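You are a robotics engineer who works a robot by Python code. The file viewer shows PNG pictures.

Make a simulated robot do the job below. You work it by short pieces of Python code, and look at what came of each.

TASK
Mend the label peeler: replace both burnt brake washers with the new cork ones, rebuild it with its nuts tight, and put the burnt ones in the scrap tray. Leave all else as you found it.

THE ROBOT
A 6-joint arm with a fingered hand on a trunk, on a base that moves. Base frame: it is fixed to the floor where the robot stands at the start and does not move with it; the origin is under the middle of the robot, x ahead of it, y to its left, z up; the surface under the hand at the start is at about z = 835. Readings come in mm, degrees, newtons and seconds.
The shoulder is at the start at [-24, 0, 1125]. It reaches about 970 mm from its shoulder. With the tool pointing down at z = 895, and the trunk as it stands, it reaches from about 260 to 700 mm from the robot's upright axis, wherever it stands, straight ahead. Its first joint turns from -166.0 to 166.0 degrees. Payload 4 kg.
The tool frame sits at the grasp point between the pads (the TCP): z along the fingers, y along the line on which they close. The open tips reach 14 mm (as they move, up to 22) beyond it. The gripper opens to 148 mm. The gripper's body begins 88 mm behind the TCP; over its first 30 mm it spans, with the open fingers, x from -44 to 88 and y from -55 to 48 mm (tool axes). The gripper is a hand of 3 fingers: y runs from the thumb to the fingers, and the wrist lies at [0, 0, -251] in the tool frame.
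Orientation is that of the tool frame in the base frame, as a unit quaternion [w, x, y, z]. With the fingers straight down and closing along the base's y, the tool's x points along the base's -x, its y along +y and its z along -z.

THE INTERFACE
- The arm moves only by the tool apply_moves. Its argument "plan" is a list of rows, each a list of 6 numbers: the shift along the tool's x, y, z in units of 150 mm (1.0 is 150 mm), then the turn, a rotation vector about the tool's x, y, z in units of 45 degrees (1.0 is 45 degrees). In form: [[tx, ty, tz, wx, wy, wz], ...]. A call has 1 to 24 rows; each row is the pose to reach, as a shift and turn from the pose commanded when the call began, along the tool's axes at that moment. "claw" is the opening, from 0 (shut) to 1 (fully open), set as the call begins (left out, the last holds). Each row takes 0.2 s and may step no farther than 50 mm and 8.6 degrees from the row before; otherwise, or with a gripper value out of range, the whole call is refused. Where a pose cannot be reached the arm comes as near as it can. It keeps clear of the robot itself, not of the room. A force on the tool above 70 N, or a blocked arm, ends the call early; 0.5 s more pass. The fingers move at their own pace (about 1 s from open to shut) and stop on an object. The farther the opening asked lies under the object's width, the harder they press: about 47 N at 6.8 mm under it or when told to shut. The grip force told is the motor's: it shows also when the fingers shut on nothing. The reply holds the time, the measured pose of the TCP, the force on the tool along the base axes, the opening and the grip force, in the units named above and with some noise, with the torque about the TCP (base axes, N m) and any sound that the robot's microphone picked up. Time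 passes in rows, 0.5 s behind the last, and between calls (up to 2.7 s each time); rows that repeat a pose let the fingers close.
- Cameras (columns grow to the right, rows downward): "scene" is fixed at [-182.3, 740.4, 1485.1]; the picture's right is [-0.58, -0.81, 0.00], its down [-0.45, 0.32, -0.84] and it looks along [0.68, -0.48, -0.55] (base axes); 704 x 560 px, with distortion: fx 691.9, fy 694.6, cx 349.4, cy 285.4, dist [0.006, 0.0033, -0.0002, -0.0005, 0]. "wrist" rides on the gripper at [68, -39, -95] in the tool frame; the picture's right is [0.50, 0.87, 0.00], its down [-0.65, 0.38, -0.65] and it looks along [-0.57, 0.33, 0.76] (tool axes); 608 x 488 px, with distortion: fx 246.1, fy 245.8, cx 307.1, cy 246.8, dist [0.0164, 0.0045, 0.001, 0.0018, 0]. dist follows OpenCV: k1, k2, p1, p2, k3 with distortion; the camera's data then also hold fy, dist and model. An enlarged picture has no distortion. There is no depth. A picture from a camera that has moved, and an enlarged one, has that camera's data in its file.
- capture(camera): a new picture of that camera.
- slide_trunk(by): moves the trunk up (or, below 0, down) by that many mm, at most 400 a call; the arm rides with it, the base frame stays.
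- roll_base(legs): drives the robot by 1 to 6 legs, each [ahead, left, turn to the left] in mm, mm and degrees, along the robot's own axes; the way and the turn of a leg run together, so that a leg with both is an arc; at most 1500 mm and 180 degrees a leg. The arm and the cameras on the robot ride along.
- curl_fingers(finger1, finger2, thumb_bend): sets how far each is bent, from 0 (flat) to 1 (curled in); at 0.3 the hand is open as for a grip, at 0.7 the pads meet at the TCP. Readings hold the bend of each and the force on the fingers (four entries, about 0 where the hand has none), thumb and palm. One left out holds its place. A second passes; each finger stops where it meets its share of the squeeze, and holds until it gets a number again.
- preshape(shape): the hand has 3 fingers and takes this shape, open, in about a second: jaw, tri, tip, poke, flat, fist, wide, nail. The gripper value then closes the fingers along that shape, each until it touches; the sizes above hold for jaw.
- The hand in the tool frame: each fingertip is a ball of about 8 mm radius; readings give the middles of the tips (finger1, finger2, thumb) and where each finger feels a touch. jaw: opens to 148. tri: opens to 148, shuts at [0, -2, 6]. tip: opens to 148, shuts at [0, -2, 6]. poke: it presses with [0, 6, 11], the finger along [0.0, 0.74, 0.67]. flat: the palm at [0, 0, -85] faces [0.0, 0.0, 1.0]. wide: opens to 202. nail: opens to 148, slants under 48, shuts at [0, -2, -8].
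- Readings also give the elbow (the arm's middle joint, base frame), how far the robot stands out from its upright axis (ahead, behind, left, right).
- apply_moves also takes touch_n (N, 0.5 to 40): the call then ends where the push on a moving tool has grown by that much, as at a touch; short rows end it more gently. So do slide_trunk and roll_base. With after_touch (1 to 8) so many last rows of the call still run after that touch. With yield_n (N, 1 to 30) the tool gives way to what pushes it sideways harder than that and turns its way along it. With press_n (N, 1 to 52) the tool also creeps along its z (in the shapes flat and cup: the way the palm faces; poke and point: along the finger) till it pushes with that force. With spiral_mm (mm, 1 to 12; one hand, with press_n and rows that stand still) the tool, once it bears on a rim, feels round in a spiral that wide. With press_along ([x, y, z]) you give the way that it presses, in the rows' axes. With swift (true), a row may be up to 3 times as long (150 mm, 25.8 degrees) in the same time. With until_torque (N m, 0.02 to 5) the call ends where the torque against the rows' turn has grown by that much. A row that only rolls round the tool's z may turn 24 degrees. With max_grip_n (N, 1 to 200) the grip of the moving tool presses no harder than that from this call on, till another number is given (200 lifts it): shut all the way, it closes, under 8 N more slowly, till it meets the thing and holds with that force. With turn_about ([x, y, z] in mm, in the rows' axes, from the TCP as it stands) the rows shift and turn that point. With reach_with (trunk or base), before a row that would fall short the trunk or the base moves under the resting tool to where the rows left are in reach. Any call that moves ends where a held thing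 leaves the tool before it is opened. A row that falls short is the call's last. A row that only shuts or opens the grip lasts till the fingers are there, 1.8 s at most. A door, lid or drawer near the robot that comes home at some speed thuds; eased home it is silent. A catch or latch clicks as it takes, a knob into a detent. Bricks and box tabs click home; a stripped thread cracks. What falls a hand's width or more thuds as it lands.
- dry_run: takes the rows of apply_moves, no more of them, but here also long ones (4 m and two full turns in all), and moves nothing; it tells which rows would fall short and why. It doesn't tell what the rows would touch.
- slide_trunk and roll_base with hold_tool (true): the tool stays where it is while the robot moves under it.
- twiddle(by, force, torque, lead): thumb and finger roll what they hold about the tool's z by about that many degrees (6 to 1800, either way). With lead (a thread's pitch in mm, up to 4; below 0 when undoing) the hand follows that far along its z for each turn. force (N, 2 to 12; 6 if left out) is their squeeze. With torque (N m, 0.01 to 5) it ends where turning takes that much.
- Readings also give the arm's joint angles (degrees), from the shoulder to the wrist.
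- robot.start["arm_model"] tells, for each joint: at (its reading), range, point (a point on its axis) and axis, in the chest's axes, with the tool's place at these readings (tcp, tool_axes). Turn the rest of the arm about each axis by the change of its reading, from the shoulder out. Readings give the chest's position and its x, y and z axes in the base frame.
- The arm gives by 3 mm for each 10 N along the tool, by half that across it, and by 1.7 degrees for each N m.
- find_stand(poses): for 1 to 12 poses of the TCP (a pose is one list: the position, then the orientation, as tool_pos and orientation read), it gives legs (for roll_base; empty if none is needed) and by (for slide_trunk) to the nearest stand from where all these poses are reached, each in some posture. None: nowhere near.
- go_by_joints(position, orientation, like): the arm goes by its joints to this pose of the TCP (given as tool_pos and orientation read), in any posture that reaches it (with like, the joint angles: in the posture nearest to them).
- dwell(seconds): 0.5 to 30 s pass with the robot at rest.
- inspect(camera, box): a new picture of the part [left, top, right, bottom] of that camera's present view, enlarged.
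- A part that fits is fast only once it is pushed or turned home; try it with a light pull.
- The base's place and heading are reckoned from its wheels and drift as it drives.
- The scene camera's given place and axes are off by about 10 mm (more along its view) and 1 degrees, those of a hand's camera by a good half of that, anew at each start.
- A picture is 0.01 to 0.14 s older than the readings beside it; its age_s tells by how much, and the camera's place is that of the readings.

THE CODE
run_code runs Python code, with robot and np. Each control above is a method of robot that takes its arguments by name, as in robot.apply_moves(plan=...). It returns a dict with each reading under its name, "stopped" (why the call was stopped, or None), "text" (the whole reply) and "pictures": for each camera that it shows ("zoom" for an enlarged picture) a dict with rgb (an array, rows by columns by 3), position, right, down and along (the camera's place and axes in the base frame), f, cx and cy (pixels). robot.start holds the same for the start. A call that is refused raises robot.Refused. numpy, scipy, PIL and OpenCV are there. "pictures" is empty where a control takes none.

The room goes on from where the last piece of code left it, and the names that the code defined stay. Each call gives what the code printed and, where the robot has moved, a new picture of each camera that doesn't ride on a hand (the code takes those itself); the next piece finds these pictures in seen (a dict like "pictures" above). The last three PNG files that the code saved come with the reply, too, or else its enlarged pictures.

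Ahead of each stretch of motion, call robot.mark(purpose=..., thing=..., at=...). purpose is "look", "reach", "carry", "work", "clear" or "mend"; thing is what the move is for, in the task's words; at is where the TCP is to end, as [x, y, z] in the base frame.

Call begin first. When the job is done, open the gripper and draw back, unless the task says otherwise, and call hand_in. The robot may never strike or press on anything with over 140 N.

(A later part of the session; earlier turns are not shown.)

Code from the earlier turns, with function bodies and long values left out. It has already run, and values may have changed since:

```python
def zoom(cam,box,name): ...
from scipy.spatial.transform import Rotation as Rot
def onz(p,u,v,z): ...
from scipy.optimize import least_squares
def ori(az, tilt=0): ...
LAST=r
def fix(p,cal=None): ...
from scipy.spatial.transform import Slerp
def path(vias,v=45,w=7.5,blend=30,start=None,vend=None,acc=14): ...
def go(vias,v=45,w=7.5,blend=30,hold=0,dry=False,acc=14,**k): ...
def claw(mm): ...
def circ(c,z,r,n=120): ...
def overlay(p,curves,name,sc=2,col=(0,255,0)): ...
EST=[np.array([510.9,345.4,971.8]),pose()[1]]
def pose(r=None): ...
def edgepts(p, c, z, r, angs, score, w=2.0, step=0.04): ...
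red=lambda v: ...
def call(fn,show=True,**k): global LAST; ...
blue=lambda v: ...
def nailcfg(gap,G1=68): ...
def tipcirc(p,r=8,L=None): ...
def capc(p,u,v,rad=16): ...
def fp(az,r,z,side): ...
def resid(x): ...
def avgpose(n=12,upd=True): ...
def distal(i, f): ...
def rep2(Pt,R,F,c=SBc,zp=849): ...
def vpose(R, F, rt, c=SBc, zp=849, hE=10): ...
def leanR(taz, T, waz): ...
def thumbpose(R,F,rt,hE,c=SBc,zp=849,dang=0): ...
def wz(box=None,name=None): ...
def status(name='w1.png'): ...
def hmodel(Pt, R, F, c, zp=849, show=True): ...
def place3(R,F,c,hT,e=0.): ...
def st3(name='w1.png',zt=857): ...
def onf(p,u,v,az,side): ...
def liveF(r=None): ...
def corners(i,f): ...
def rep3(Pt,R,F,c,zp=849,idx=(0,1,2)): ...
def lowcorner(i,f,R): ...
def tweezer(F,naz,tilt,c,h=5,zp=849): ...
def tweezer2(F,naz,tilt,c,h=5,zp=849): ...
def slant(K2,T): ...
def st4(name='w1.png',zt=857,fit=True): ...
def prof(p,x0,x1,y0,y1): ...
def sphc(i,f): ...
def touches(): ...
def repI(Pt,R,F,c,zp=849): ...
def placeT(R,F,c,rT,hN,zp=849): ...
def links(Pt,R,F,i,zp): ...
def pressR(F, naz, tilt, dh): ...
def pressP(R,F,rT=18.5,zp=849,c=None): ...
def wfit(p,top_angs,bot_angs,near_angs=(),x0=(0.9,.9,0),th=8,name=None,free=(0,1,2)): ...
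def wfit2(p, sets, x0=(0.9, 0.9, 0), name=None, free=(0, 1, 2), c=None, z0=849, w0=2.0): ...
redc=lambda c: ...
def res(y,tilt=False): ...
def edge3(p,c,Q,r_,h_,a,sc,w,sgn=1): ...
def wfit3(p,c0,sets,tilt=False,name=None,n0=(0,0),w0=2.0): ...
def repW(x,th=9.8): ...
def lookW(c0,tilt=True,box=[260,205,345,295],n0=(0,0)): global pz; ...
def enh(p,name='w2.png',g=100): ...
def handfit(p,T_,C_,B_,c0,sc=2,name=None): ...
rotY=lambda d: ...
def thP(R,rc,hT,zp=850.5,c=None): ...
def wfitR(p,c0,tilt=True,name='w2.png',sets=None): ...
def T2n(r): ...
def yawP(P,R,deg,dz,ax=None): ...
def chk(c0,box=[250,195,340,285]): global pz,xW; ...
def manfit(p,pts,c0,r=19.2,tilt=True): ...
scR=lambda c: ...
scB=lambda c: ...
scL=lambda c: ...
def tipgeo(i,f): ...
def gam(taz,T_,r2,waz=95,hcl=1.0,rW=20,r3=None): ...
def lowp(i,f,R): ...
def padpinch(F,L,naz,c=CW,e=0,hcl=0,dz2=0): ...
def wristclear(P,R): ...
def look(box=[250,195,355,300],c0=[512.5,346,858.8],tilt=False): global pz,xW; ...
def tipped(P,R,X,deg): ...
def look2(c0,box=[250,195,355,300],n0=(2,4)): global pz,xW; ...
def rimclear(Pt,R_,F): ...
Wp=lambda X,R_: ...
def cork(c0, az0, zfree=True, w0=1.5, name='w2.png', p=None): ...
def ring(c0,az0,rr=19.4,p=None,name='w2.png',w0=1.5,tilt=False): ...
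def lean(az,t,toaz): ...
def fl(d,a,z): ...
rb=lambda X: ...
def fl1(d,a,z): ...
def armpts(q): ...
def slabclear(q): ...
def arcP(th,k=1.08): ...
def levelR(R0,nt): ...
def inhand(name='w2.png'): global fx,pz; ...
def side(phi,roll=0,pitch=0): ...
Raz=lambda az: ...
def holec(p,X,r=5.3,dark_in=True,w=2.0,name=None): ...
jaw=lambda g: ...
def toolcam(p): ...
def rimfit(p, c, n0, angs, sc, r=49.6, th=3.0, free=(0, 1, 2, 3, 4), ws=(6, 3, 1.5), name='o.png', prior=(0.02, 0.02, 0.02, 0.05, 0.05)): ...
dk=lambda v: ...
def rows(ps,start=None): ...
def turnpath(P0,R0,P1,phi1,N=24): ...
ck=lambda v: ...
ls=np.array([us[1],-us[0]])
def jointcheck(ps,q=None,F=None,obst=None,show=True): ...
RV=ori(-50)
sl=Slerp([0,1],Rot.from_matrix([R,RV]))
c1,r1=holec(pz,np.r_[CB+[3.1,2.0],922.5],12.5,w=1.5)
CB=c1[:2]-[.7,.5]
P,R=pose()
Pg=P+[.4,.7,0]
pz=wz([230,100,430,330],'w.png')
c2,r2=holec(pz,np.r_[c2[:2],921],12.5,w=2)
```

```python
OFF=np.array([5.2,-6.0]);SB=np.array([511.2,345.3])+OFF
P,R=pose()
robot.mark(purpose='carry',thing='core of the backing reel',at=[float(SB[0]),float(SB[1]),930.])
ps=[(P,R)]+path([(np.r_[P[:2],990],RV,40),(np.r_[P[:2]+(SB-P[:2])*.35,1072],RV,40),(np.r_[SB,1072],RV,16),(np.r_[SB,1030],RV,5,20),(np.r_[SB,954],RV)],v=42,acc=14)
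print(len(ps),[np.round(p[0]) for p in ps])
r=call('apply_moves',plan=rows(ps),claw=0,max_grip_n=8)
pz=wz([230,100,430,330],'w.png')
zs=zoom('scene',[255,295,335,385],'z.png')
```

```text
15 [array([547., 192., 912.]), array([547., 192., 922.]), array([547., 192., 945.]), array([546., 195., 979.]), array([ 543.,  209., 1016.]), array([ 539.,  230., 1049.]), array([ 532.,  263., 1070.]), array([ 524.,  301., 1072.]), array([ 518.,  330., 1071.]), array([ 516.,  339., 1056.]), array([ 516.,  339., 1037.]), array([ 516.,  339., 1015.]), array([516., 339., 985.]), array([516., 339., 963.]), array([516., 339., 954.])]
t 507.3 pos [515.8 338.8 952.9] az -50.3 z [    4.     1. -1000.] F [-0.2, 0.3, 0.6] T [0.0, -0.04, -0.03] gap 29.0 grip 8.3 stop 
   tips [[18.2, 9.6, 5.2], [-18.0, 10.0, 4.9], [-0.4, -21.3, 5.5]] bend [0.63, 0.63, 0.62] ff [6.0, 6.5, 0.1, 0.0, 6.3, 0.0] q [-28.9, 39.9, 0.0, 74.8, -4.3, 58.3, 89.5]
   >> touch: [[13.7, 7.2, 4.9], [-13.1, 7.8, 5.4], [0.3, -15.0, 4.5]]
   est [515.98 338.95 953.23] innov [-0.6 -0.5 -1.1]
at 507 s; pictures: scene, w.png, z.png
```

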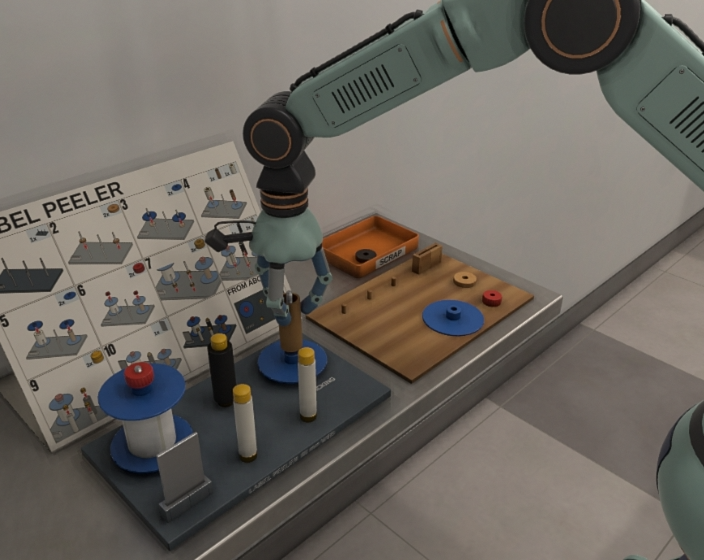

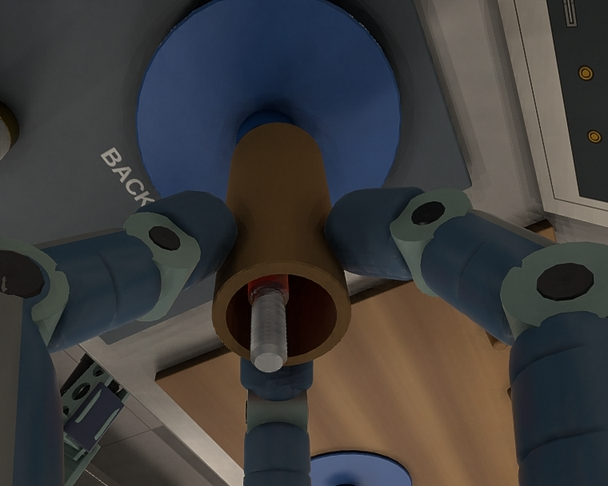

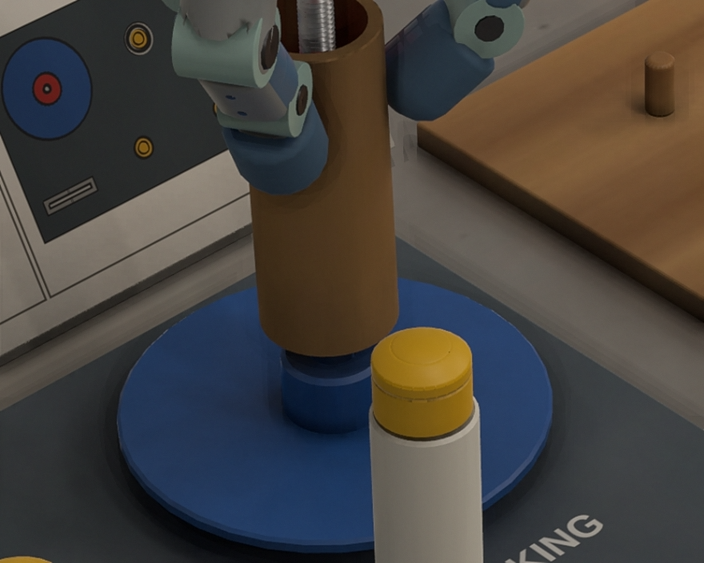

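```python
P,R=pose();d=np.array([-2.7,1.0,0])
ps=[(P+d*k-[0,0,h],R) for k,h in ((.6,1),(1,3),(1,5.5),(1,8),(1,10.5),(1,13),(1,16),(1,19),(1,21.5),(1,23.5),(1,25),(1,26.5))]
r=call('apply_moves',plan=rows(ps),touch_n=2.2)
pz=wz([230,100,430,330],'w.png')
zs=zoom('scene',[255,295,335,385],'z.png')
```

```text
t 510.2 pos [513.5 339.2 931.7] az -50.2 z [    5.     4. -1000.] F [-1.2, 0.2, 0.4] T [0.02, 0.0, 0.02] gap 29.0 grip 8.3 stop stopped in row 12: the force on the tool changed by as much as was asked; the commanded po
   tips [[18.2, 9.6, 5.2], [-18.0, 10.0, 4.9], [-0.4, -21.3, 5.5]] bend [0.63, 0.63, 0.62] ff [6.3, 6.9, 0.0, 0.0, 6.6, 0.0] q [-29.0, 41.3, 0.0, 76.3, -4.5, 55.4, 89.8]
   >> touch: [[14.0, 6.4, 4.7], [-13.3, 7.9, 4.6], [-0.1, -15.6, 4.9]]
   est [513.5 339.2 931.7] innov None
at 510 s; pictures: scene, w.png, z.png
```

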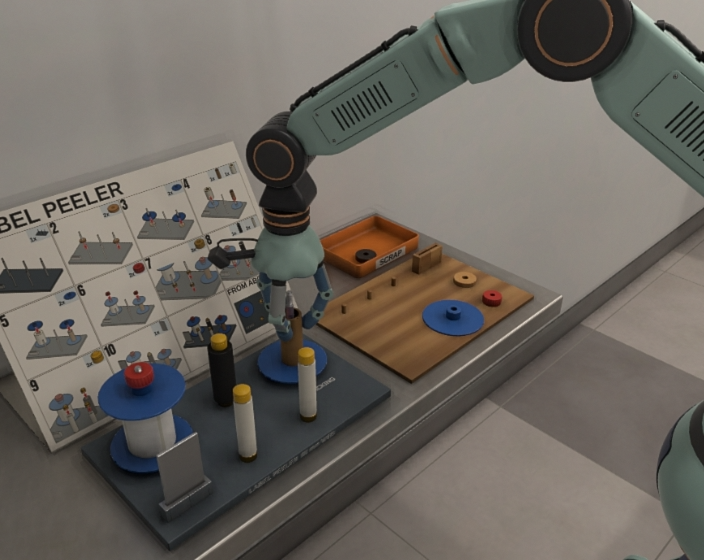

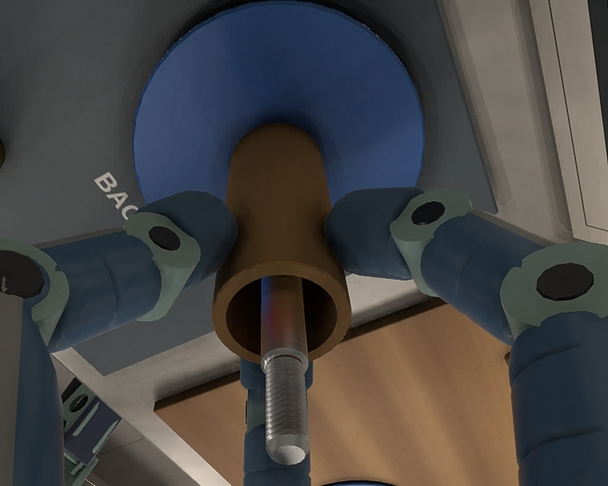

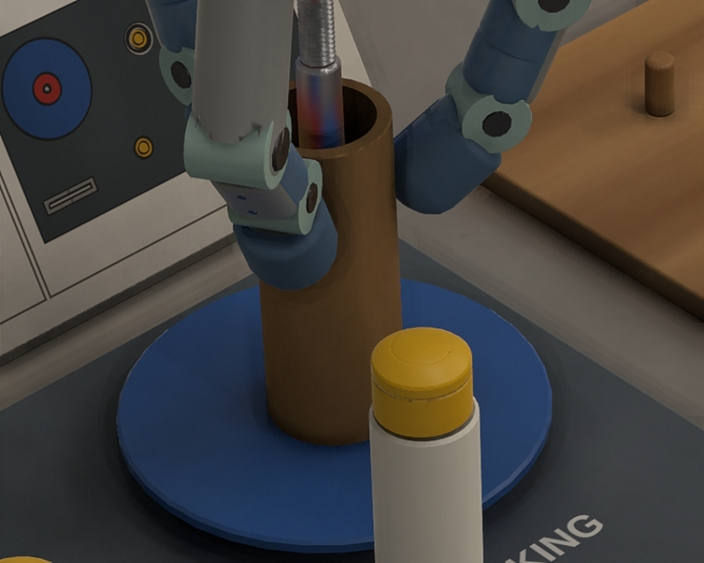

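```python
P,R=pose();SB=np.array([513.4,339.6])
zc=robot.inspect(camera='scene',box=[430,292,476,338])['pictures']['zoom']
hu=holec(zc,[470.7,64.4,860.5],5.3);print(hu)
UF=hu[0][:2]+[4.5,-6.0]
robot.mark(purpose='clear',thing='core of the backing reel',at=[float(P[0]),float(P[1]),1000.])
R3=ori(10)
ps=[(P,R)]+path([(np.r_[P[:2],975],RV,0),(np.r_[P[:2],1015],ori(-48),22),(np.r_[UF+[8,70],985],ori(-5),60),(np.r_[UF,890],R3)],v=44,acc=14)
print(len(ps),[np.round(p[0]) for p in ps]);jointcheck(ps[4:],F=jaw(42),obst=[(SB,976.3,5),(SB,941,16)])
robot.mark(purpose='reach',thing='upper flange of the backing reel',at=[float(UF[0]),float(UF[1]),862.5])
r=call('apply_moves',plan=rows(ps),claw=claw(42))
pz=wz([230,150,390,310],'w.png')
c1,r1=holec(pz,np.r_[UF,860.5],5.3,w=3);print(c1,r1)
overlay(pz,[circ(c1,860.5,r1,30),circ(c1,845.5,49.6),circ(EST[0],860.5,1,8)],'o.png',sc=1)
```

```text
(array([470.47,  64.39, 860.5 ]), np.float64(5.45))
14 [array([514., 339., 932.]), array([514., 339., 942.]), array([514., 339., 967.]), array([ 513.,  337., 1004.]), array([ 509.,  308., 1011.]), array([ 504.,  272., 1005.]), array([ 498.,  236., 1000.]), array([493., 199., 995.]), array([488., 164., 988.]), array([484., 133., 974.]), array([480., 100., 946.]), array([477.,  78., 917.]), array([476.,  64., 898.]), array([475.,  58., 890.])]
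10 max joint step 11.1 err 0.0 clear 28.5 end [ -2.  26.   0. 113.  -1.  33.   1.] min|q6| 33
t 514.1 pos [475.7  60.  889. ] az 10.2 z [   -9.     2. -1000.] F [0.4, 0.0, -0.1] T [0.01, -0.02, 0.01] gap 43.1 grip 0.0 stop 
   tips [[25.0, 14.9, 5.6], [-25.1, 14.0, 5.9], [0.2, -29.3, 5.2]] bend [0.59, 0.59, 0.58] ff [0.1, 0.1, 0.0, 0.0, 0.0, 0.0] q [-2.4, 26.8, 0.0, 112.8, -0.2, 33.0, 0.6]
   est [475.48  59.52 889.3 ] innov [ 0.73  1.61 -1.  ]
[473.65  58.74 860.5 ] 5.47
at 514 s; pictures: scene, w.png, o.png
```

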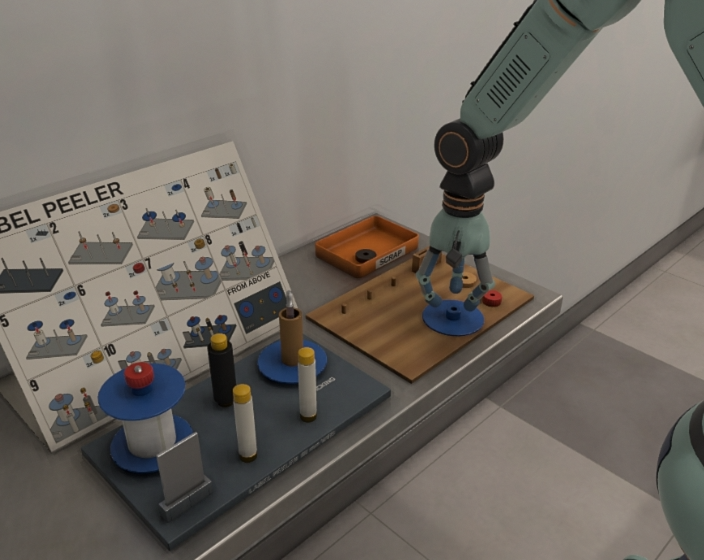

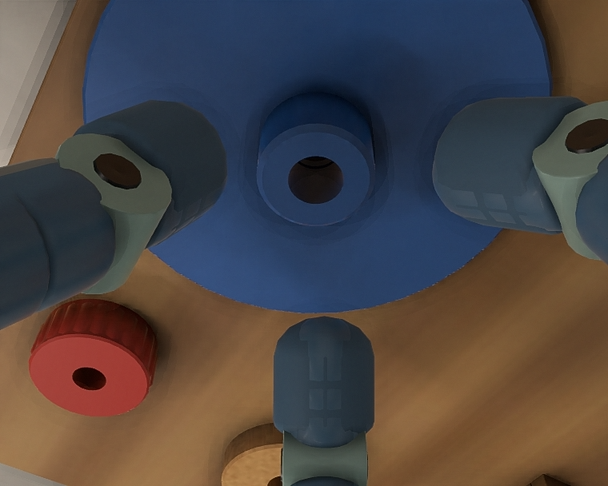

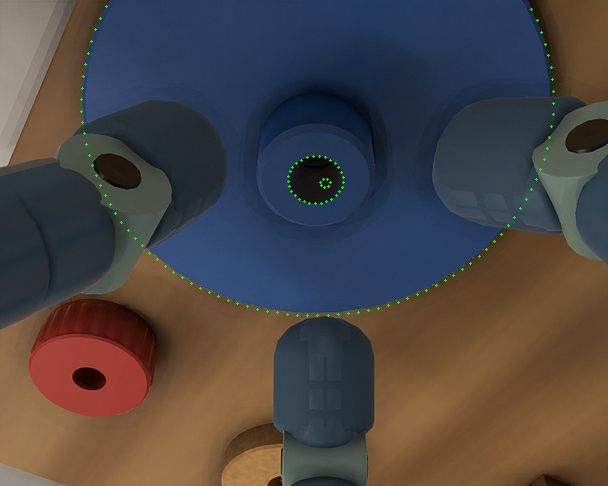

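```python
UF=c1[:2]+[0,-.3]
r=go([(np.r_[UF,875],R3,5),(np.r_[UF,862.3],R3)],v=14,acc=7,show=False)
r=call('apply_moves',plan=rows([(np.r_[UF,862.3],R3)]*5),claw=0,max_grip_n=6)
touches()
P,R=pose()
pz=wz([230,170,390,330],None)
c2,r2=holec(pz,np.r_[UF,860.5],5.3,w=2);print(c2,r2,'tool',R.T@(c2-P))
overlay(pz,[circ(c2,860.5,r2,30),circ(c2,845.5,49.6),circ(EST[0],860.5,1,8)],'o.png',sc=1)
```

```text
t 516.8 pos [474.9  57.  862.4] az 10.1 z [    0.    -6. -1000.] F [-0.8, -0.2, -0.7] T [0.03, 0.02, 0.01] gap 21.8 grip 6.4 stop 
   tips [[14.7, 9.1, 6.2], [-15.1, 9.1, 6.4], [-0.2, -17.6, 5.1]] bend [0.65, 0.65, 0.64] ff [2.6, 2.5, 0.1, 0.0, 2.6, 0.1] q [-2.4, 29.8, 0.0, 113.5, -1.0, 28.9, 1.4]
   >> mean force: [0.01, -0.18, 0.47]
   >> touch: [[10.3, 4.8, 5.1], [-10.1, 4.6, 6.1], [-1.3, -11.4, 5.1]]
   est [474.53  57.43 862.37] innov [ 1.25 -1.44  0.1 ]
  touch 0 from tip (world) [-3.46 -5.08  1.11] at [477.45  68.4  857.24]
  touch 1 from tip (world) [-5.3   4.14  0.29] at [480.82  48.28 856.3 ]
  touch 2 from tip (world) [6.3 0.  0. ] at [463.53  54.15 857.28]
  tips (world) [array([486.13,  44.14, 856.01]), array([457.23,  54.14, 857.27])]
[473.46  59.3  860.5 ] 5.41 tool [ 2.03 -0.73  1.86]
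at 517 s; pictures: scene, o.png
```

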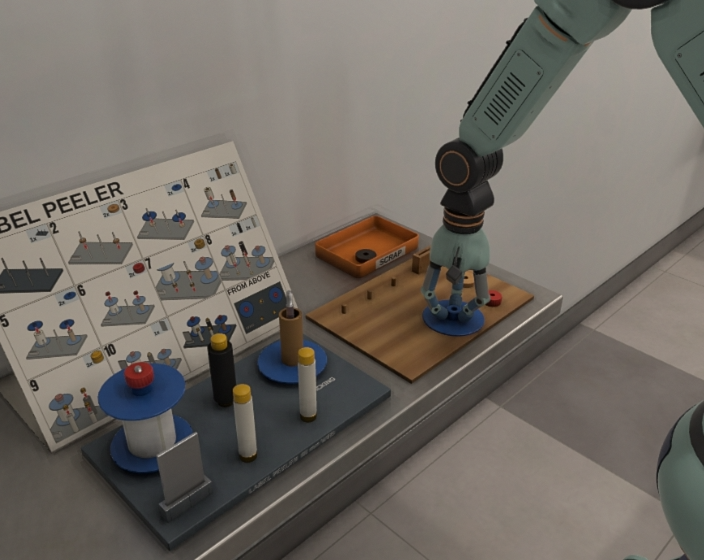

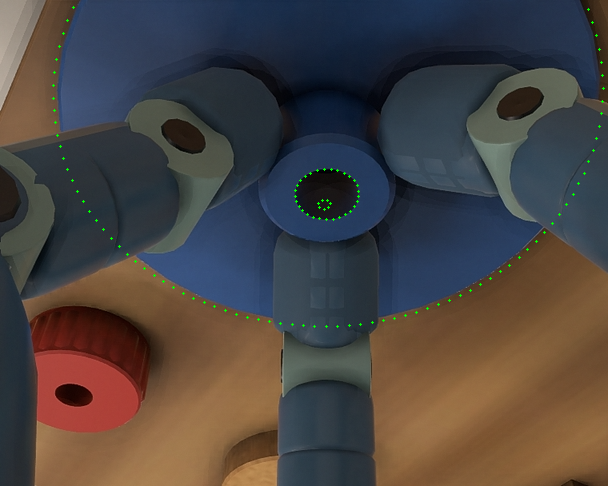

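```python
P,R=pose()
r=call('apply_moves',plan=rows([(P-[0,0,h],R3) for h in (1.5,3,3.2)]),claw=0,max_grip_n=4)
touches()
```

```text
t 517.7 pos [474.2  58.1 861.6] az 10.0 z [    1.     7. -1000.] F [0.9, 0.0, 4.9] T [-0.02, -0.01, 0.01] gap 21.7 grip 3.8 stop 
   tips [[14.7, 9.1, 6.2], [-14.8, 8.9, 5.0], [-0.2, -17.6, 5.1]] bend [0.65, 0.65, 0.64] ff [3.5, 4.5, 0.0, 0.0, 3.4, 0.0] q [-2.1, 30.0, 0.0, 113.6, 0.5, 28.6, -0.3]
   >> touch: [[10.5, 5.9, 4.4], [-10.0, 5.9, 5.8], [-2.0, -11.9, 5.0]]
   est [474.53  57.43 859.17] innov [-0.33  0.67  2.43]
  touch 0 from tip (world) [-2.42 -4.69  1.8 ] at [478.51  68.8  854.77]
  touch 1 from tip (world) [-3.79  4.21 -0.8 ] at [482.07  48.61 853.37]
  touch 2 from tip (world) [ 5.93 -0.78  0.1 ] at [463.15  53.4  854.17]
  tips (world) [array([485.86,  44.4 , 854.17]), array([457.23,  54.18, 854.07])]
at 518 s; pictures: scene
```

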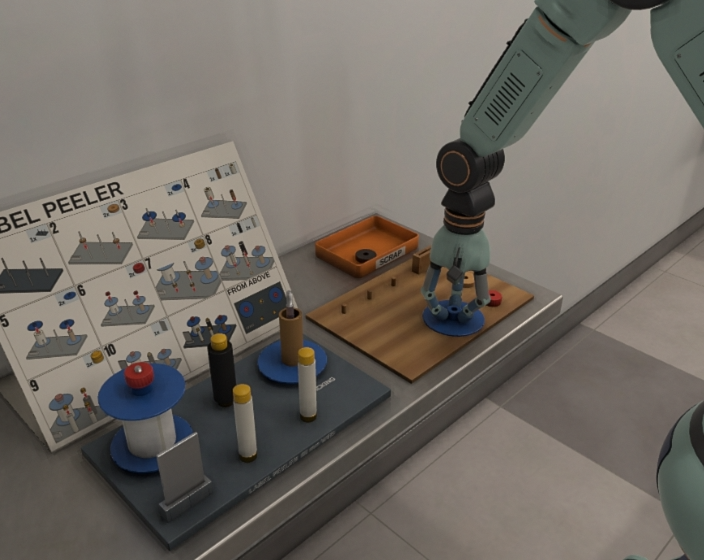

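```python
P,R=pose();R4=ori(70)
robot.mark(purpose='carry',thing='upper flange of the backing reel',at=[float(SB[0]),float(SB[1]),961.])
ps=path([(np.r_[P[:2],900],ori(12),25,22),(np.r_[P[:2]+(SB-P[:2])*.42,1020],ori(40),60),(np.r_[SB,1022],R4,12),(np.r_[SB,1003],R4)],v=38,acc=11)
print(len(ps),[np.round(p[0]) for p in ps])
r=call('apply_moves',plan=rows(ps),claw=0,max_grip_n=6)
P,R=pose()
pz=wz([280,215,370,305],'w.png')
zs=robot.inspect(camera='scene',box=[240,245,345,350])['pictures']['zoom']
xs,ns,m,k=rimfit(zs,np.r_[511,345,P[2]-19.5],(0,0),np.r_[np.arange(30,250,4)],blue,ws=(5,3,1.5),name='o2.png',prior=(.002,.002,5,.002,.002))
print(xs,ns,m,k,'scene lateral',(np.array([511.2,345.3])-xs[:2])@ls)
```

```text
14 [array([475.,  57., 868.]), array([475.,  58., 886.]), array([476.,  66., 906.]), array([478.,  85., 928.]), array([482., 110., 953.]), array([485., 136., 979.]), array([ 489.,  164., 1001.]), array([ 494.,  197., 1015.]), array([ 499.,  232., 1021.]), array([ 504.,  268., 1021.]), array([ 508.,  303., 1022.]), array([ 512.,  331., 1022.]), array([ 513.,  340., 1011.]), array([ 513.,  340., 1003.])]
t 520.8 pos [ 513.4  339.9 1004. ] az 70.0 z [    1.     4. -1000.] F [0.4, 0.0, -0.3] T [-0.03, -0.01, 0.03] gap 22.0 grip 5.1 stop 
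   tips [[14.7, 9.1, 6.2], [-15.2, 8.0, 5.3], [-0.2, -17.6, 5.1]] bend [0.65, 0.65, 0.64] ff [4.1, 4.4, 0.1, 0.0, 5.2, 0.0] q [-29.5, 36.5, 0.0, 72.4, -4.0, 64.3, -30.7]
   >> touch: [[9.9, 5.0, 5.5], [-10.4, 4.8, 5.1], [0.3, -11.8, 5.9]]
   est [ 513.4   339.72 1003.4 ] innov [0.  0.3 1. ]
[513.15 343.71 983.91   0.02   0.97] [ 0.02 -0.    1.  ] 0.09 55 scene lateral -0.362131451491462
at 521 s; pictures: scene, w.png, o2.png
```

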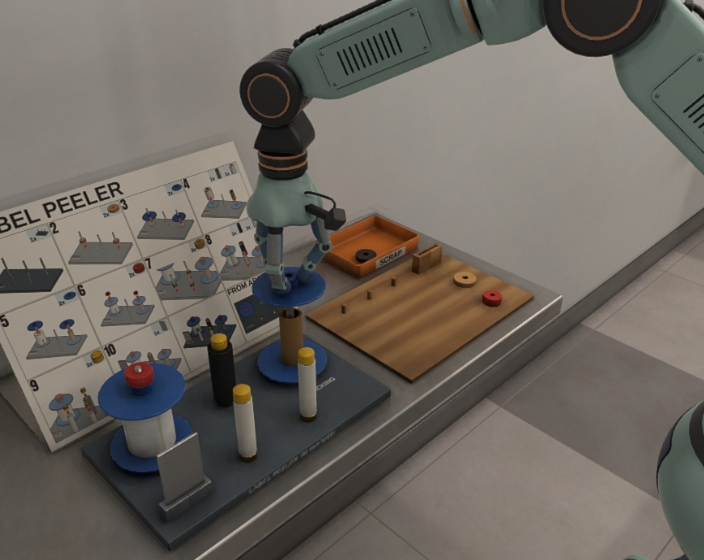

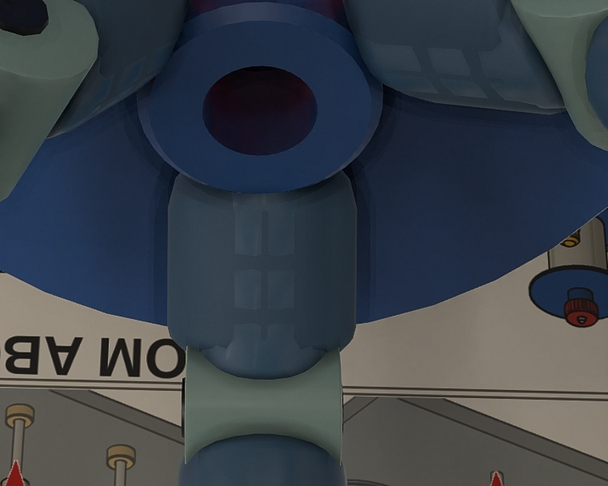

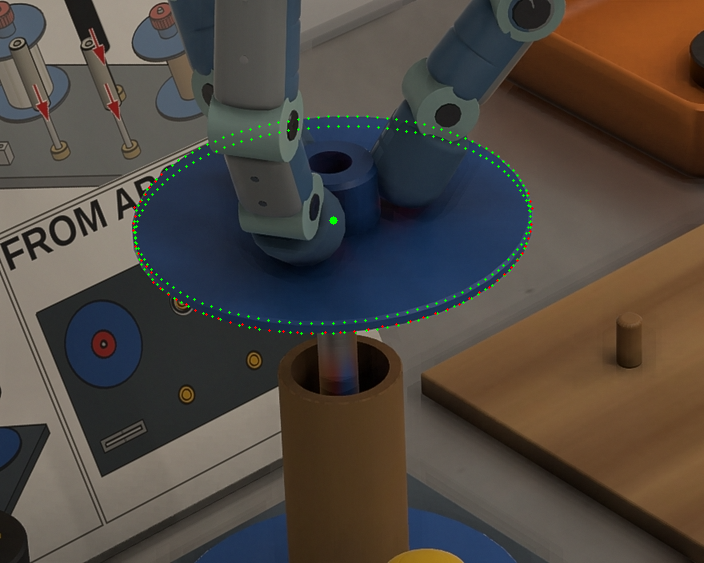

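```python
P,R=pose()
d=np.r_[-.3*ls*-1*-1,0]*0+np.array([.1,.2,0])
hs=np.r_[2,4.5,7,9,11,14,18,22,25,27.5,30,33,37,40,42.5,44.5,46]
r=call('apply_moves',plan=rows([(P+d-[0,0,h],R4) for h in hs]),touch_n=2.2)
pz=wz([270,200,380,310],'w.png')
zs=zoom('scene',[245,265,340,360],'z.png')
```

```text
t 524.8 pos [514.1 340.5 960.4] az 70.0 z [    1.     6. -1000.] F [-0.1, -0.2, -0.8] T [0.0, 0.02, -0.03] gap 21.7 grip 5.7 stop stopped in row 17: the force on the tool changed by as much as was asked; the commanded po
   tips [[14.3, 8.3, 5.8], [-14.5, 8.0, 4.8], [0.5, -16.3, 3.4]] bend [0.66, 0.66, 0.64] ff [3.0, 3.6, 0.1, 0.1, 3.8, 0.1] q [-29.2, 39.2, 0.0, 74.9, -4.1, 59.0, -30.6]
   >> touch: [[11.2, 5.0, 4.8], [-10.0, 5.1, 4.9], [0.2, -11.9, 4.7]]
   est [514.1 340.5 960.4] innov None
at 525 s; pictures: scene, w.png, z.png
```

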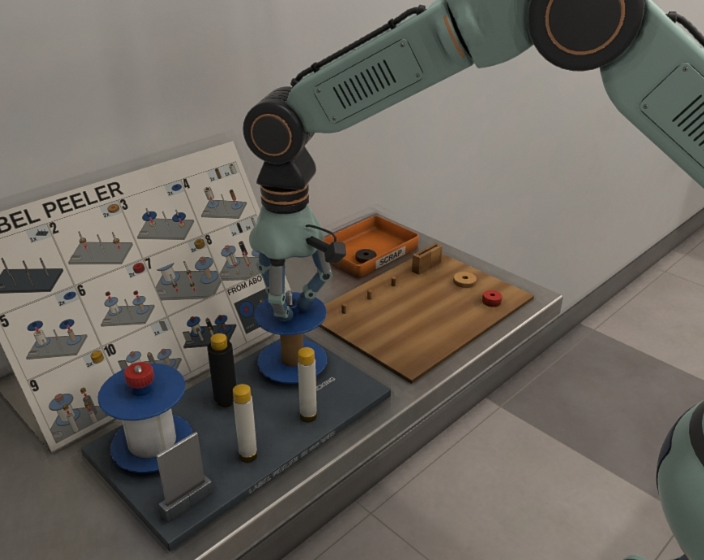

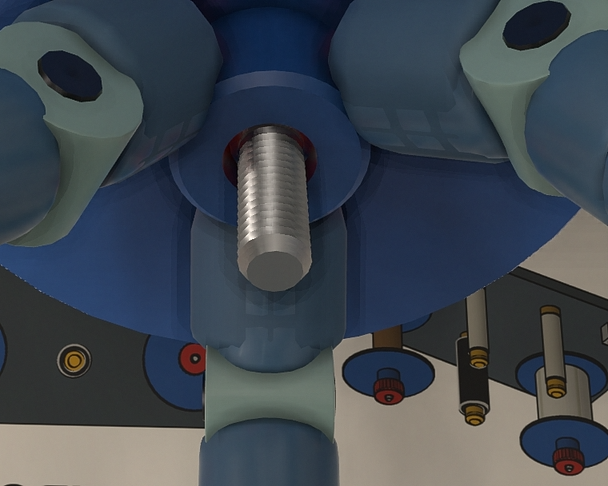

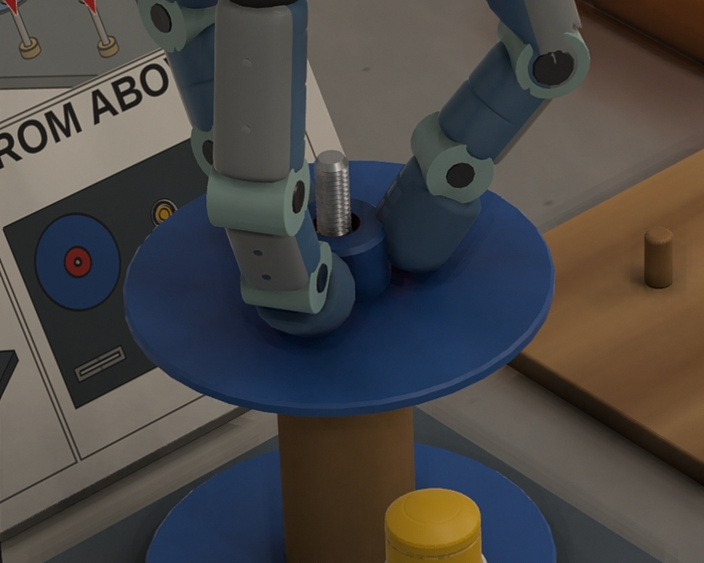

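```python
P,R=pose();SB=np.array([513.8,340.2])
NB=np.array([468.7,-23])+[3.3,-5.8];R5=ori(130)
robot.mark(purpose='clear',thing='upper flange of the backing reel',at=[float(P[0]),float(P[1]),1000.])
ps=[(P,R)]*2+path([(np.r_[P[:2],1012],ori(72),18),(np.r_[NB+[10,90],990],ori(113),60),(np.r_[NB,886],R5)],v=45,acc=14)
print(len(ps),[np.round(p[0]) for p in ps]);jointcheck(ps[4:],F=jaw(46),obst=[(SB,976.3,5),(SB,943.3,50)])
robot.mark(purpose='reach',thing='nut of the backing reel',at=[float(NB[0]),float(NB[1]),856.])
r=call('apply_moves',plan=rows(ps),claw=claw(48))
pz=wz([230,150,390,310],'w.png')
c1,r1=holec(pz,np.r_[NB,855],4,w=2.5);print(c1,r1)
overlay(pz,[circ(c1,855,r1,30),circ(c1,855,15),circ(EST[0],855,1,8)],'o.png',sc=1)
zs=robot.inspect(camera='scene',box=[240,270,340,360])['pictures']['zoom']
xs,ns,m,k=rimfit(zs,np.r_[511.2,345.3,941.7],(0,0),np.r_[np.arange(-110,60,4),np.arange(60,110,4)],blue,free=(2,3,4),ws=(3,1.5),name='o2.png',prior=(.002,.002,.002,.002,.002));print(xs,m,k)
```

```text
15 [array([514., 340., 960.]), array([514., 340., 960.]), array([514., 340., 971.]), array([514., 340., 996.]), array([ 511.,  312., 1010.]), array([ 506.,  268., 1006.]), array([ 501.,  223., 1003.]), array([496., 179., 999.]), array([490., 135., 996.]), array([485.,  91., 989.]), array([481.,  50., 970.]), array([477.,  18., 940.]), array([474.,  -7., 911.]), array([473., -22., 893.]), array([472., -29., 886.])]
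11 max joint step 12.1 err 0.0 clear 26.2 end [   9.   26.    0.  115.    2.   31. -132.] min|q6| 31
t 529.1 pos [470.8 -29.2 889.9] az 130.1 z [   -4.    -1. -1000.] F [0.2, -0.4, -0.7] T [-0.01, -0.01, 0.03] gap 48.1 grip 0.0 stop 
   tips [[27.0, 16.5, 5.8], [-27.5, 16.1, 5.1], [0.0, -32.2, 5.9]] bend [0.57, 0.57, 0.57] ff [0.0, 0.0, 0.0, 0.0, 0.1, 0.0] q [8.9, 25.7, 0.0, 115.5, 2.5, 31.4, -132.9]
   est [471.16 -29.08 888.73] innov [-1.2 -0.4  3.9]
[469.89 -27.24 855.  ] 4.34
[511.2  345.3  942.11  -0.13   0.52] 0.07 56
at 529 s; pictures: scene, w.png, o.png, o2.png
```

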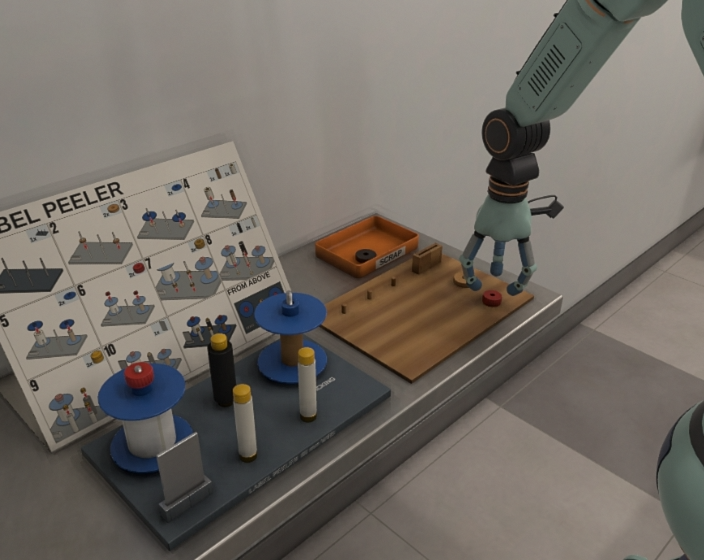

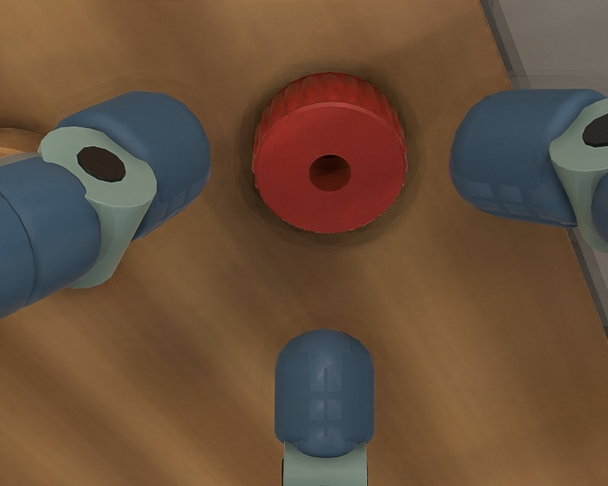

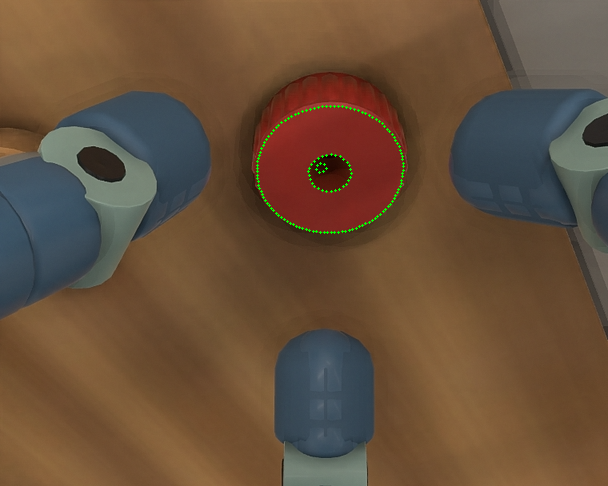

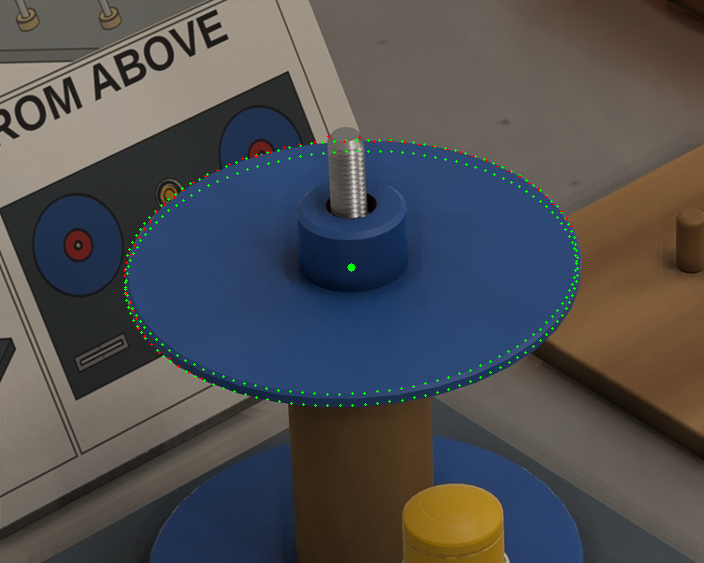

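```python
NB=c1[:2]+[.2,-.2]
r=go([(np.r_[NB,872],R5,5),(np.r_[NB,857.2],R5)],v=5,acc=4,touch_n=2.5)
P,R=pose()
pz=wz([230,170,390,330],None)
def nutfit(p,X,r=15.0):
    f=fix(p);a0=np.degrees(np.arctan2(*(f['position']-X)[[1,0]]))
    c,rr=holec(p,X,4.2,w=2)
    return c,rr
c2,r2=holec(pz,np.r_[NB,855],4.2,w=2.5);print(c2,r2,'tool',R.T@(c2-P))
overlay(pz,[circ(c2,855,r2,30),circ(c2,855,15),circ(EST[0],855,1,8)],'o.png',sc=1)
```

```text
t 531.3 pos [469.6 -28.  857. ] az 130.1 z [   -4.    -1. -1000.] F [0.5, -0.1, 1.1] T [-0.03, -0.02, -0.01] gap 48.7 grip 0.1 stop stopped in row 7: the force on the tool changed by as much as was asked; the commanded pos
   tips [[28.2, 15.4, 6.4], [-27.5, 16.1, 5.1], [0.0, -32.2, 5.9]] bend [0.57, 0.57, 0.57] ff [0.2, 0.5, 0.0, 0.0, 0.0, 0.0] q [8.5, 29.5, 0.0, 115.7, 2.7, 27.4, -132.6]
   >> touch: [-, [-29.2, 13.4, 15.7], -]
   est [469.6 -28.  857. ] innov None
[469.34 -29.46 855.  ] 4.31 tool [ 1.13 -0.95  2.  ]
at 531 s; pictures: scene, o.png
```

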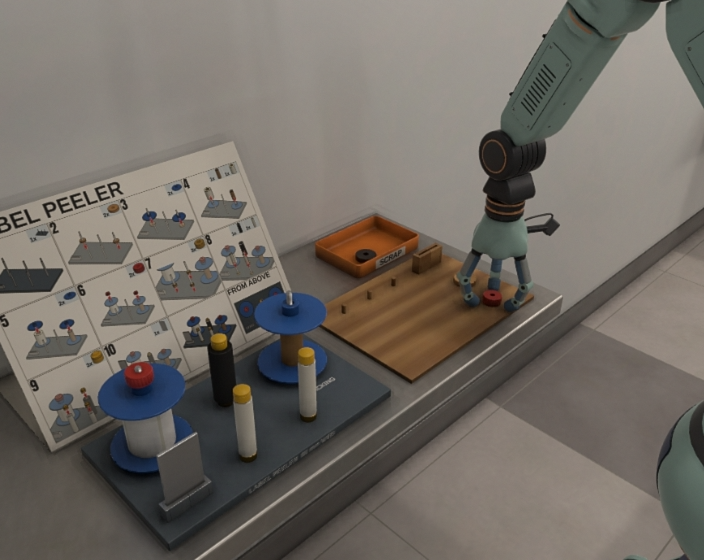

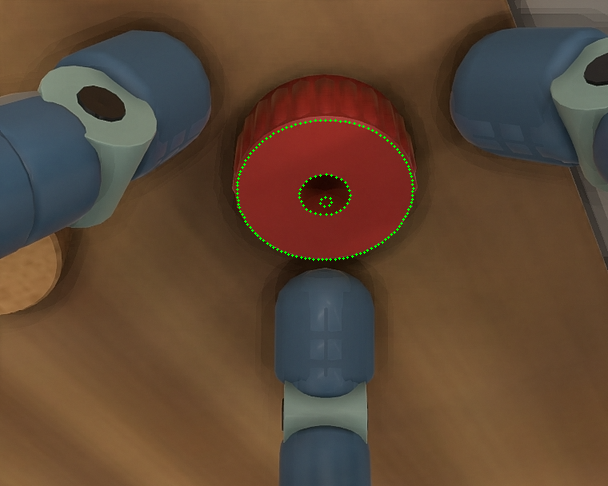

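```python
P,R=pose();Pg=P+[0,-.5,.7]
r=call('apply_moves',plan=rows([(Pg,R5)]*4),claw=0,max_grip_n=8)
P,R=pose()
pz=wz([230,170,390,330],None)
c2,r2=holec(pz,np.r_[c2[:2],855],4.2,w=2.5);print(c2,r2,'tool',R.T@(c2-P))
R6=ori(203)
robot.mark(purpose='carry',thing='nut of the backing reel',at=[float(SB[0]),float(SB[1]),978.5])
ps=path([(np.r_[P[:2],895],ori(133),25,26),(np.r_[P[:2]+(SB-P[:2])*.5,1016],ori(170),60),(np.r_[SB,1016],R6,14),(np.r_[SB,997],R6)],v=44,acc=13)
print(len(ps),[np.round(p[0]) for p in ps]);jointcheck(ps,F=jaw(30),obst=[(SB,976.3,5),(SB,943.3,50)])
r=call('apply_moves',plan=rows(ps))
pz=wz([270,170,380,280],'w.png')
zs=zoom('scene',[260,255,320,320],'z.png')
```

```text
t 532.6 pos [470.8 -29.1 858.7] az 129.6 z [    3.    -3. -1000.] F [0.3, 0.7, -0.1] T [-0.02, 0.05, 0.0] gap 25.1 grip 8.4 stop 
   tips [[18.8, 11.2, 6.6], [-19.8, 11.0, 6.9], [0.4, -21.4, 6.4]] bend [0.62, 0.62, 0.63] ff [2.0, 2.8, 0.0, 0.0, 1.8, 0.0] q [8.4, 29.2, 0.0, 116.1, 2.2, 26.8, -131.7]
   >> mean force: [0.1, 0.15, 1.04]
   >> touch: [[14.8, 8.3, 6.5], [-15.2, 10.7, 9.3], [-0.7, -14.9, 5.6]]
   est [470.44 -28.92 858.4 ] innov [ 1.2 -0.6  1. ]
[469.65 -28.91 855.  ] 4.3 tool [0.6  0.52 3.4 ]
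14 [array([470., -29., 869.]), array([471., -26., 890.]), array([473.,  -7., 909.]), array([477.,  27., 931.]), array([481.,  62., 955.]), array([485.,  98., 978.]), array([490., 135., 999.]), array([ 494.,  174., 1012.]), array([ 499.,  214., 1016.]), array([ 504.,  255., 1016.]), array([ 509.,  296., 1016.]), array([ 512.,  328., 1016.]), array([ 514.,  340., 1006.]), array([514., 340., 997.])]
14 max joint step 6.7 err 0.0 clear 14.7 end [ -29.   37.    0.   73.   -4.   64. -164.] min|q6| 29
t 535.8 pos [513.4 339.7 997.6] az -157.3 z [    3.    -2. -1000.] F [-0.6, -0.1, 0.3] T [0.02, 0.02, -0.01] gap 28.2 grip 7.9 stop 
   tips [[18.5, 10.6, 5.1], [-17.2, 10.9, 5.0], [-0.4, -21.0, 5.8]] bend [0.63, 0.63, 0.63] ff [6.3, 6.8, 0.0, 0.1, 6.6, 0.0] q [-29.7, 36.8, 0.0, 72.9, -4.5, 63.5, -163.1]
   >> touch: [[14.2, 7.3, 5.2], [-12.7, 8.3, 4.7], [-0.9, -15.2, 5.0]]
   est [513.64 340.   997.24] innov [-0.4 -0.5  0.6]
at 536 s; pictures: scene, w.png, z.png
```

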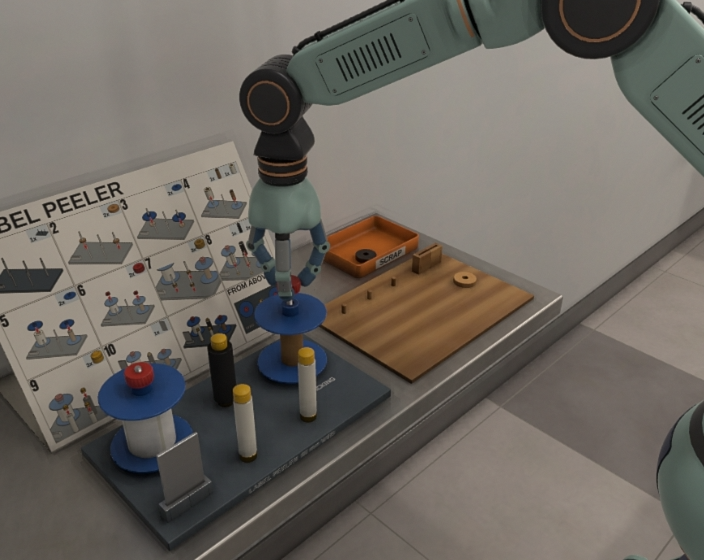

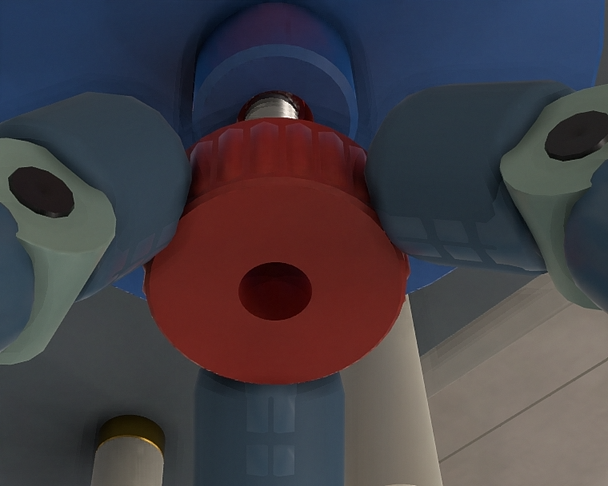

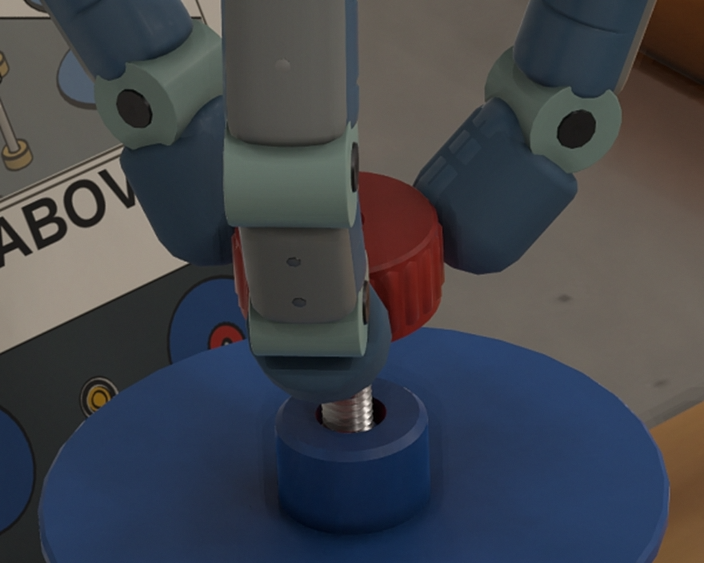

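```python
P,R=pose()
hs=np.r_[1.5,3,4.5,6,7.5,9.5,12,14.5,16.5,18,19.5,21,22.5]
r=call('apply_moves',plan=rows([(np.r_[SB,P[2]-h],R6) for h in hs]),touch_n=2.5)
pz=wz([270,170,380,280],'w.png')
zs=zoom('scene',[260,262,320,327],'z.png')
```

```text
t 537.4 pos [513.3 340.8 992.1] az -157.0 z [    2.     3. -1000.] F [0.7, -0.8, 0.9] T [0.01, -0.01, 0.0] gap 28.4 grip 8.1 stop stopped in row 6: the force on the tool changed by as much as was asked; the commanded pos
   tips [[18.5, 10.6, 5.1], [-19.1, 10.7, 5.4], [-0.4, -21.0, 5.8]] bend [0.63, 0.63, 0.63] ff [6.9, 6.5, 0.1, 0.0, 6.9, 0.0] q [-29.5, 37.2, 0.0, 73.1, -4.2, 62.9, -163.6]
   >> touch: [[14.3, 6.9, 4.7], [-13.2, 9.2, 4.6], [-0.8, -14.8, 5.3]]
   est [513.3 340.8 992.1] innov None
at 537 s; pictures: scene, w.png, z.png
```

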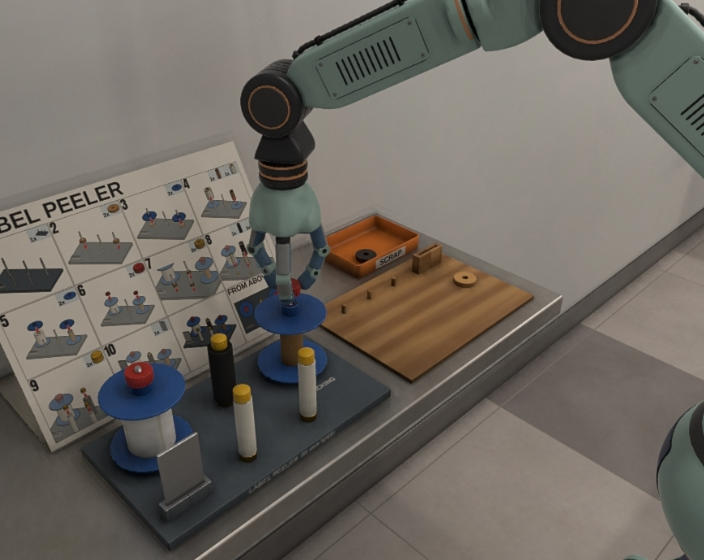

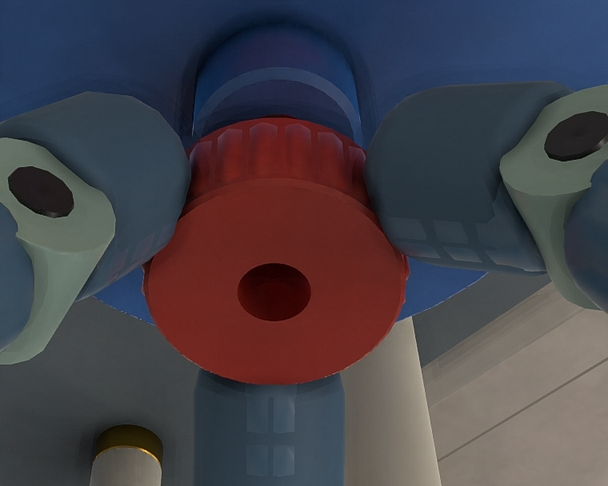

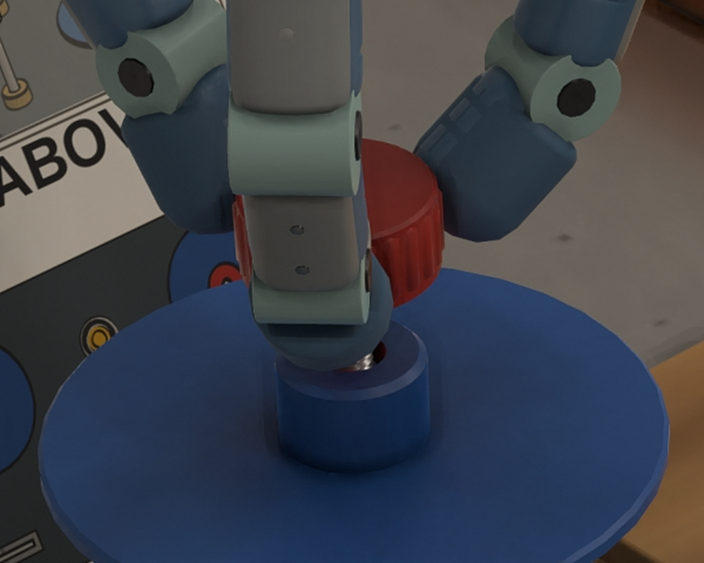

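```python
P,R=pose()
f=fix(pz);a0=np.degrees(np.arctan2(*(f['position']-P)[[1,0]]))
for zt in (988.5,990,991.5):
    c,rr=holec(pz,np.r_[P[:2],zt],4.2,w=2.5)
    e=edgepts(pz,c,zt,15.3,a0+180+np.arange(-45,46,3.),red,w=2)
    Q=np.array([onz(f,u,v,zt) for u,v in e[:,:2]]);print('wrist nut',zt,c,rr,'far r',np.median(np.hypot(*(Q[:,:2]-c[:2]).T)))
# hub top near edge in the wrist picture
for u,v in ((275,67),(275,80),(275,24)):
    for zt in (958.6,957.4,943.6): print((u,v),zt,onz(f,u,v,zt))
fs=fix(zs)
pts=[(372,141),(400,147),(420,158),(434,173),(440,194),(433,213),(415,229),(392,238),(372,241)]
for zt in (988.5,990,991.5):
    Q=np.array([onz(fs,u,v,zt) for u,v in pts]);s=least_squares(lambda y:np.hypot(Q[:,0]-y[0],Q[:,1]-y[1])-y[2],[511,345,15]);print('scene nut',zt,s.x)
overlay(zs,[circ([511.2,345.3],990,15),circ([511.2,345.3],976,15.7),circ([511.2,345.3],957.4,12)],'o.png',sc=1)
```

```text
wrist nut 988.5 [512.31 340.56 988.5 ] 4.41 far r 15.25999999999999
wrist nut 990 [513.27 339.89 990.  ] 4.35 far r 15.019999999999992
wrist nut 991.5 [514.25 339.23 991.5 ] 4.28 far r 14.819999999999975
(275, 67) 958.6 [523.66 331.61 958.6 ]
(275, 67) 957.4 [523.16 331.94 957.4 ]
(275, 67) 943.6 [517.4  335.75 943.6 ]
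(275, 80) 958.6 [522.13 332.7  958.6 ]
(275, 80) 957.4 [521.61 333.04 957.4 ]
(275, 80) 943.6 [515.7  336.97 943.6 ]
(275, 24) 958.6 [528.56 328.12 958.6 ]
(275, 24) 957.4 [528.1  328.42 957.4 ]
(275, 24) 943.6 [522.85 331.87 943.6 ]
scene nut 988.5 [510.96 345.23  15.5 ]
scene nut 990 [508.9  346.44  15.46]
scene nut 991.5 [506.85 347.65  15.41]
at 537 s; pictures: o.png
```

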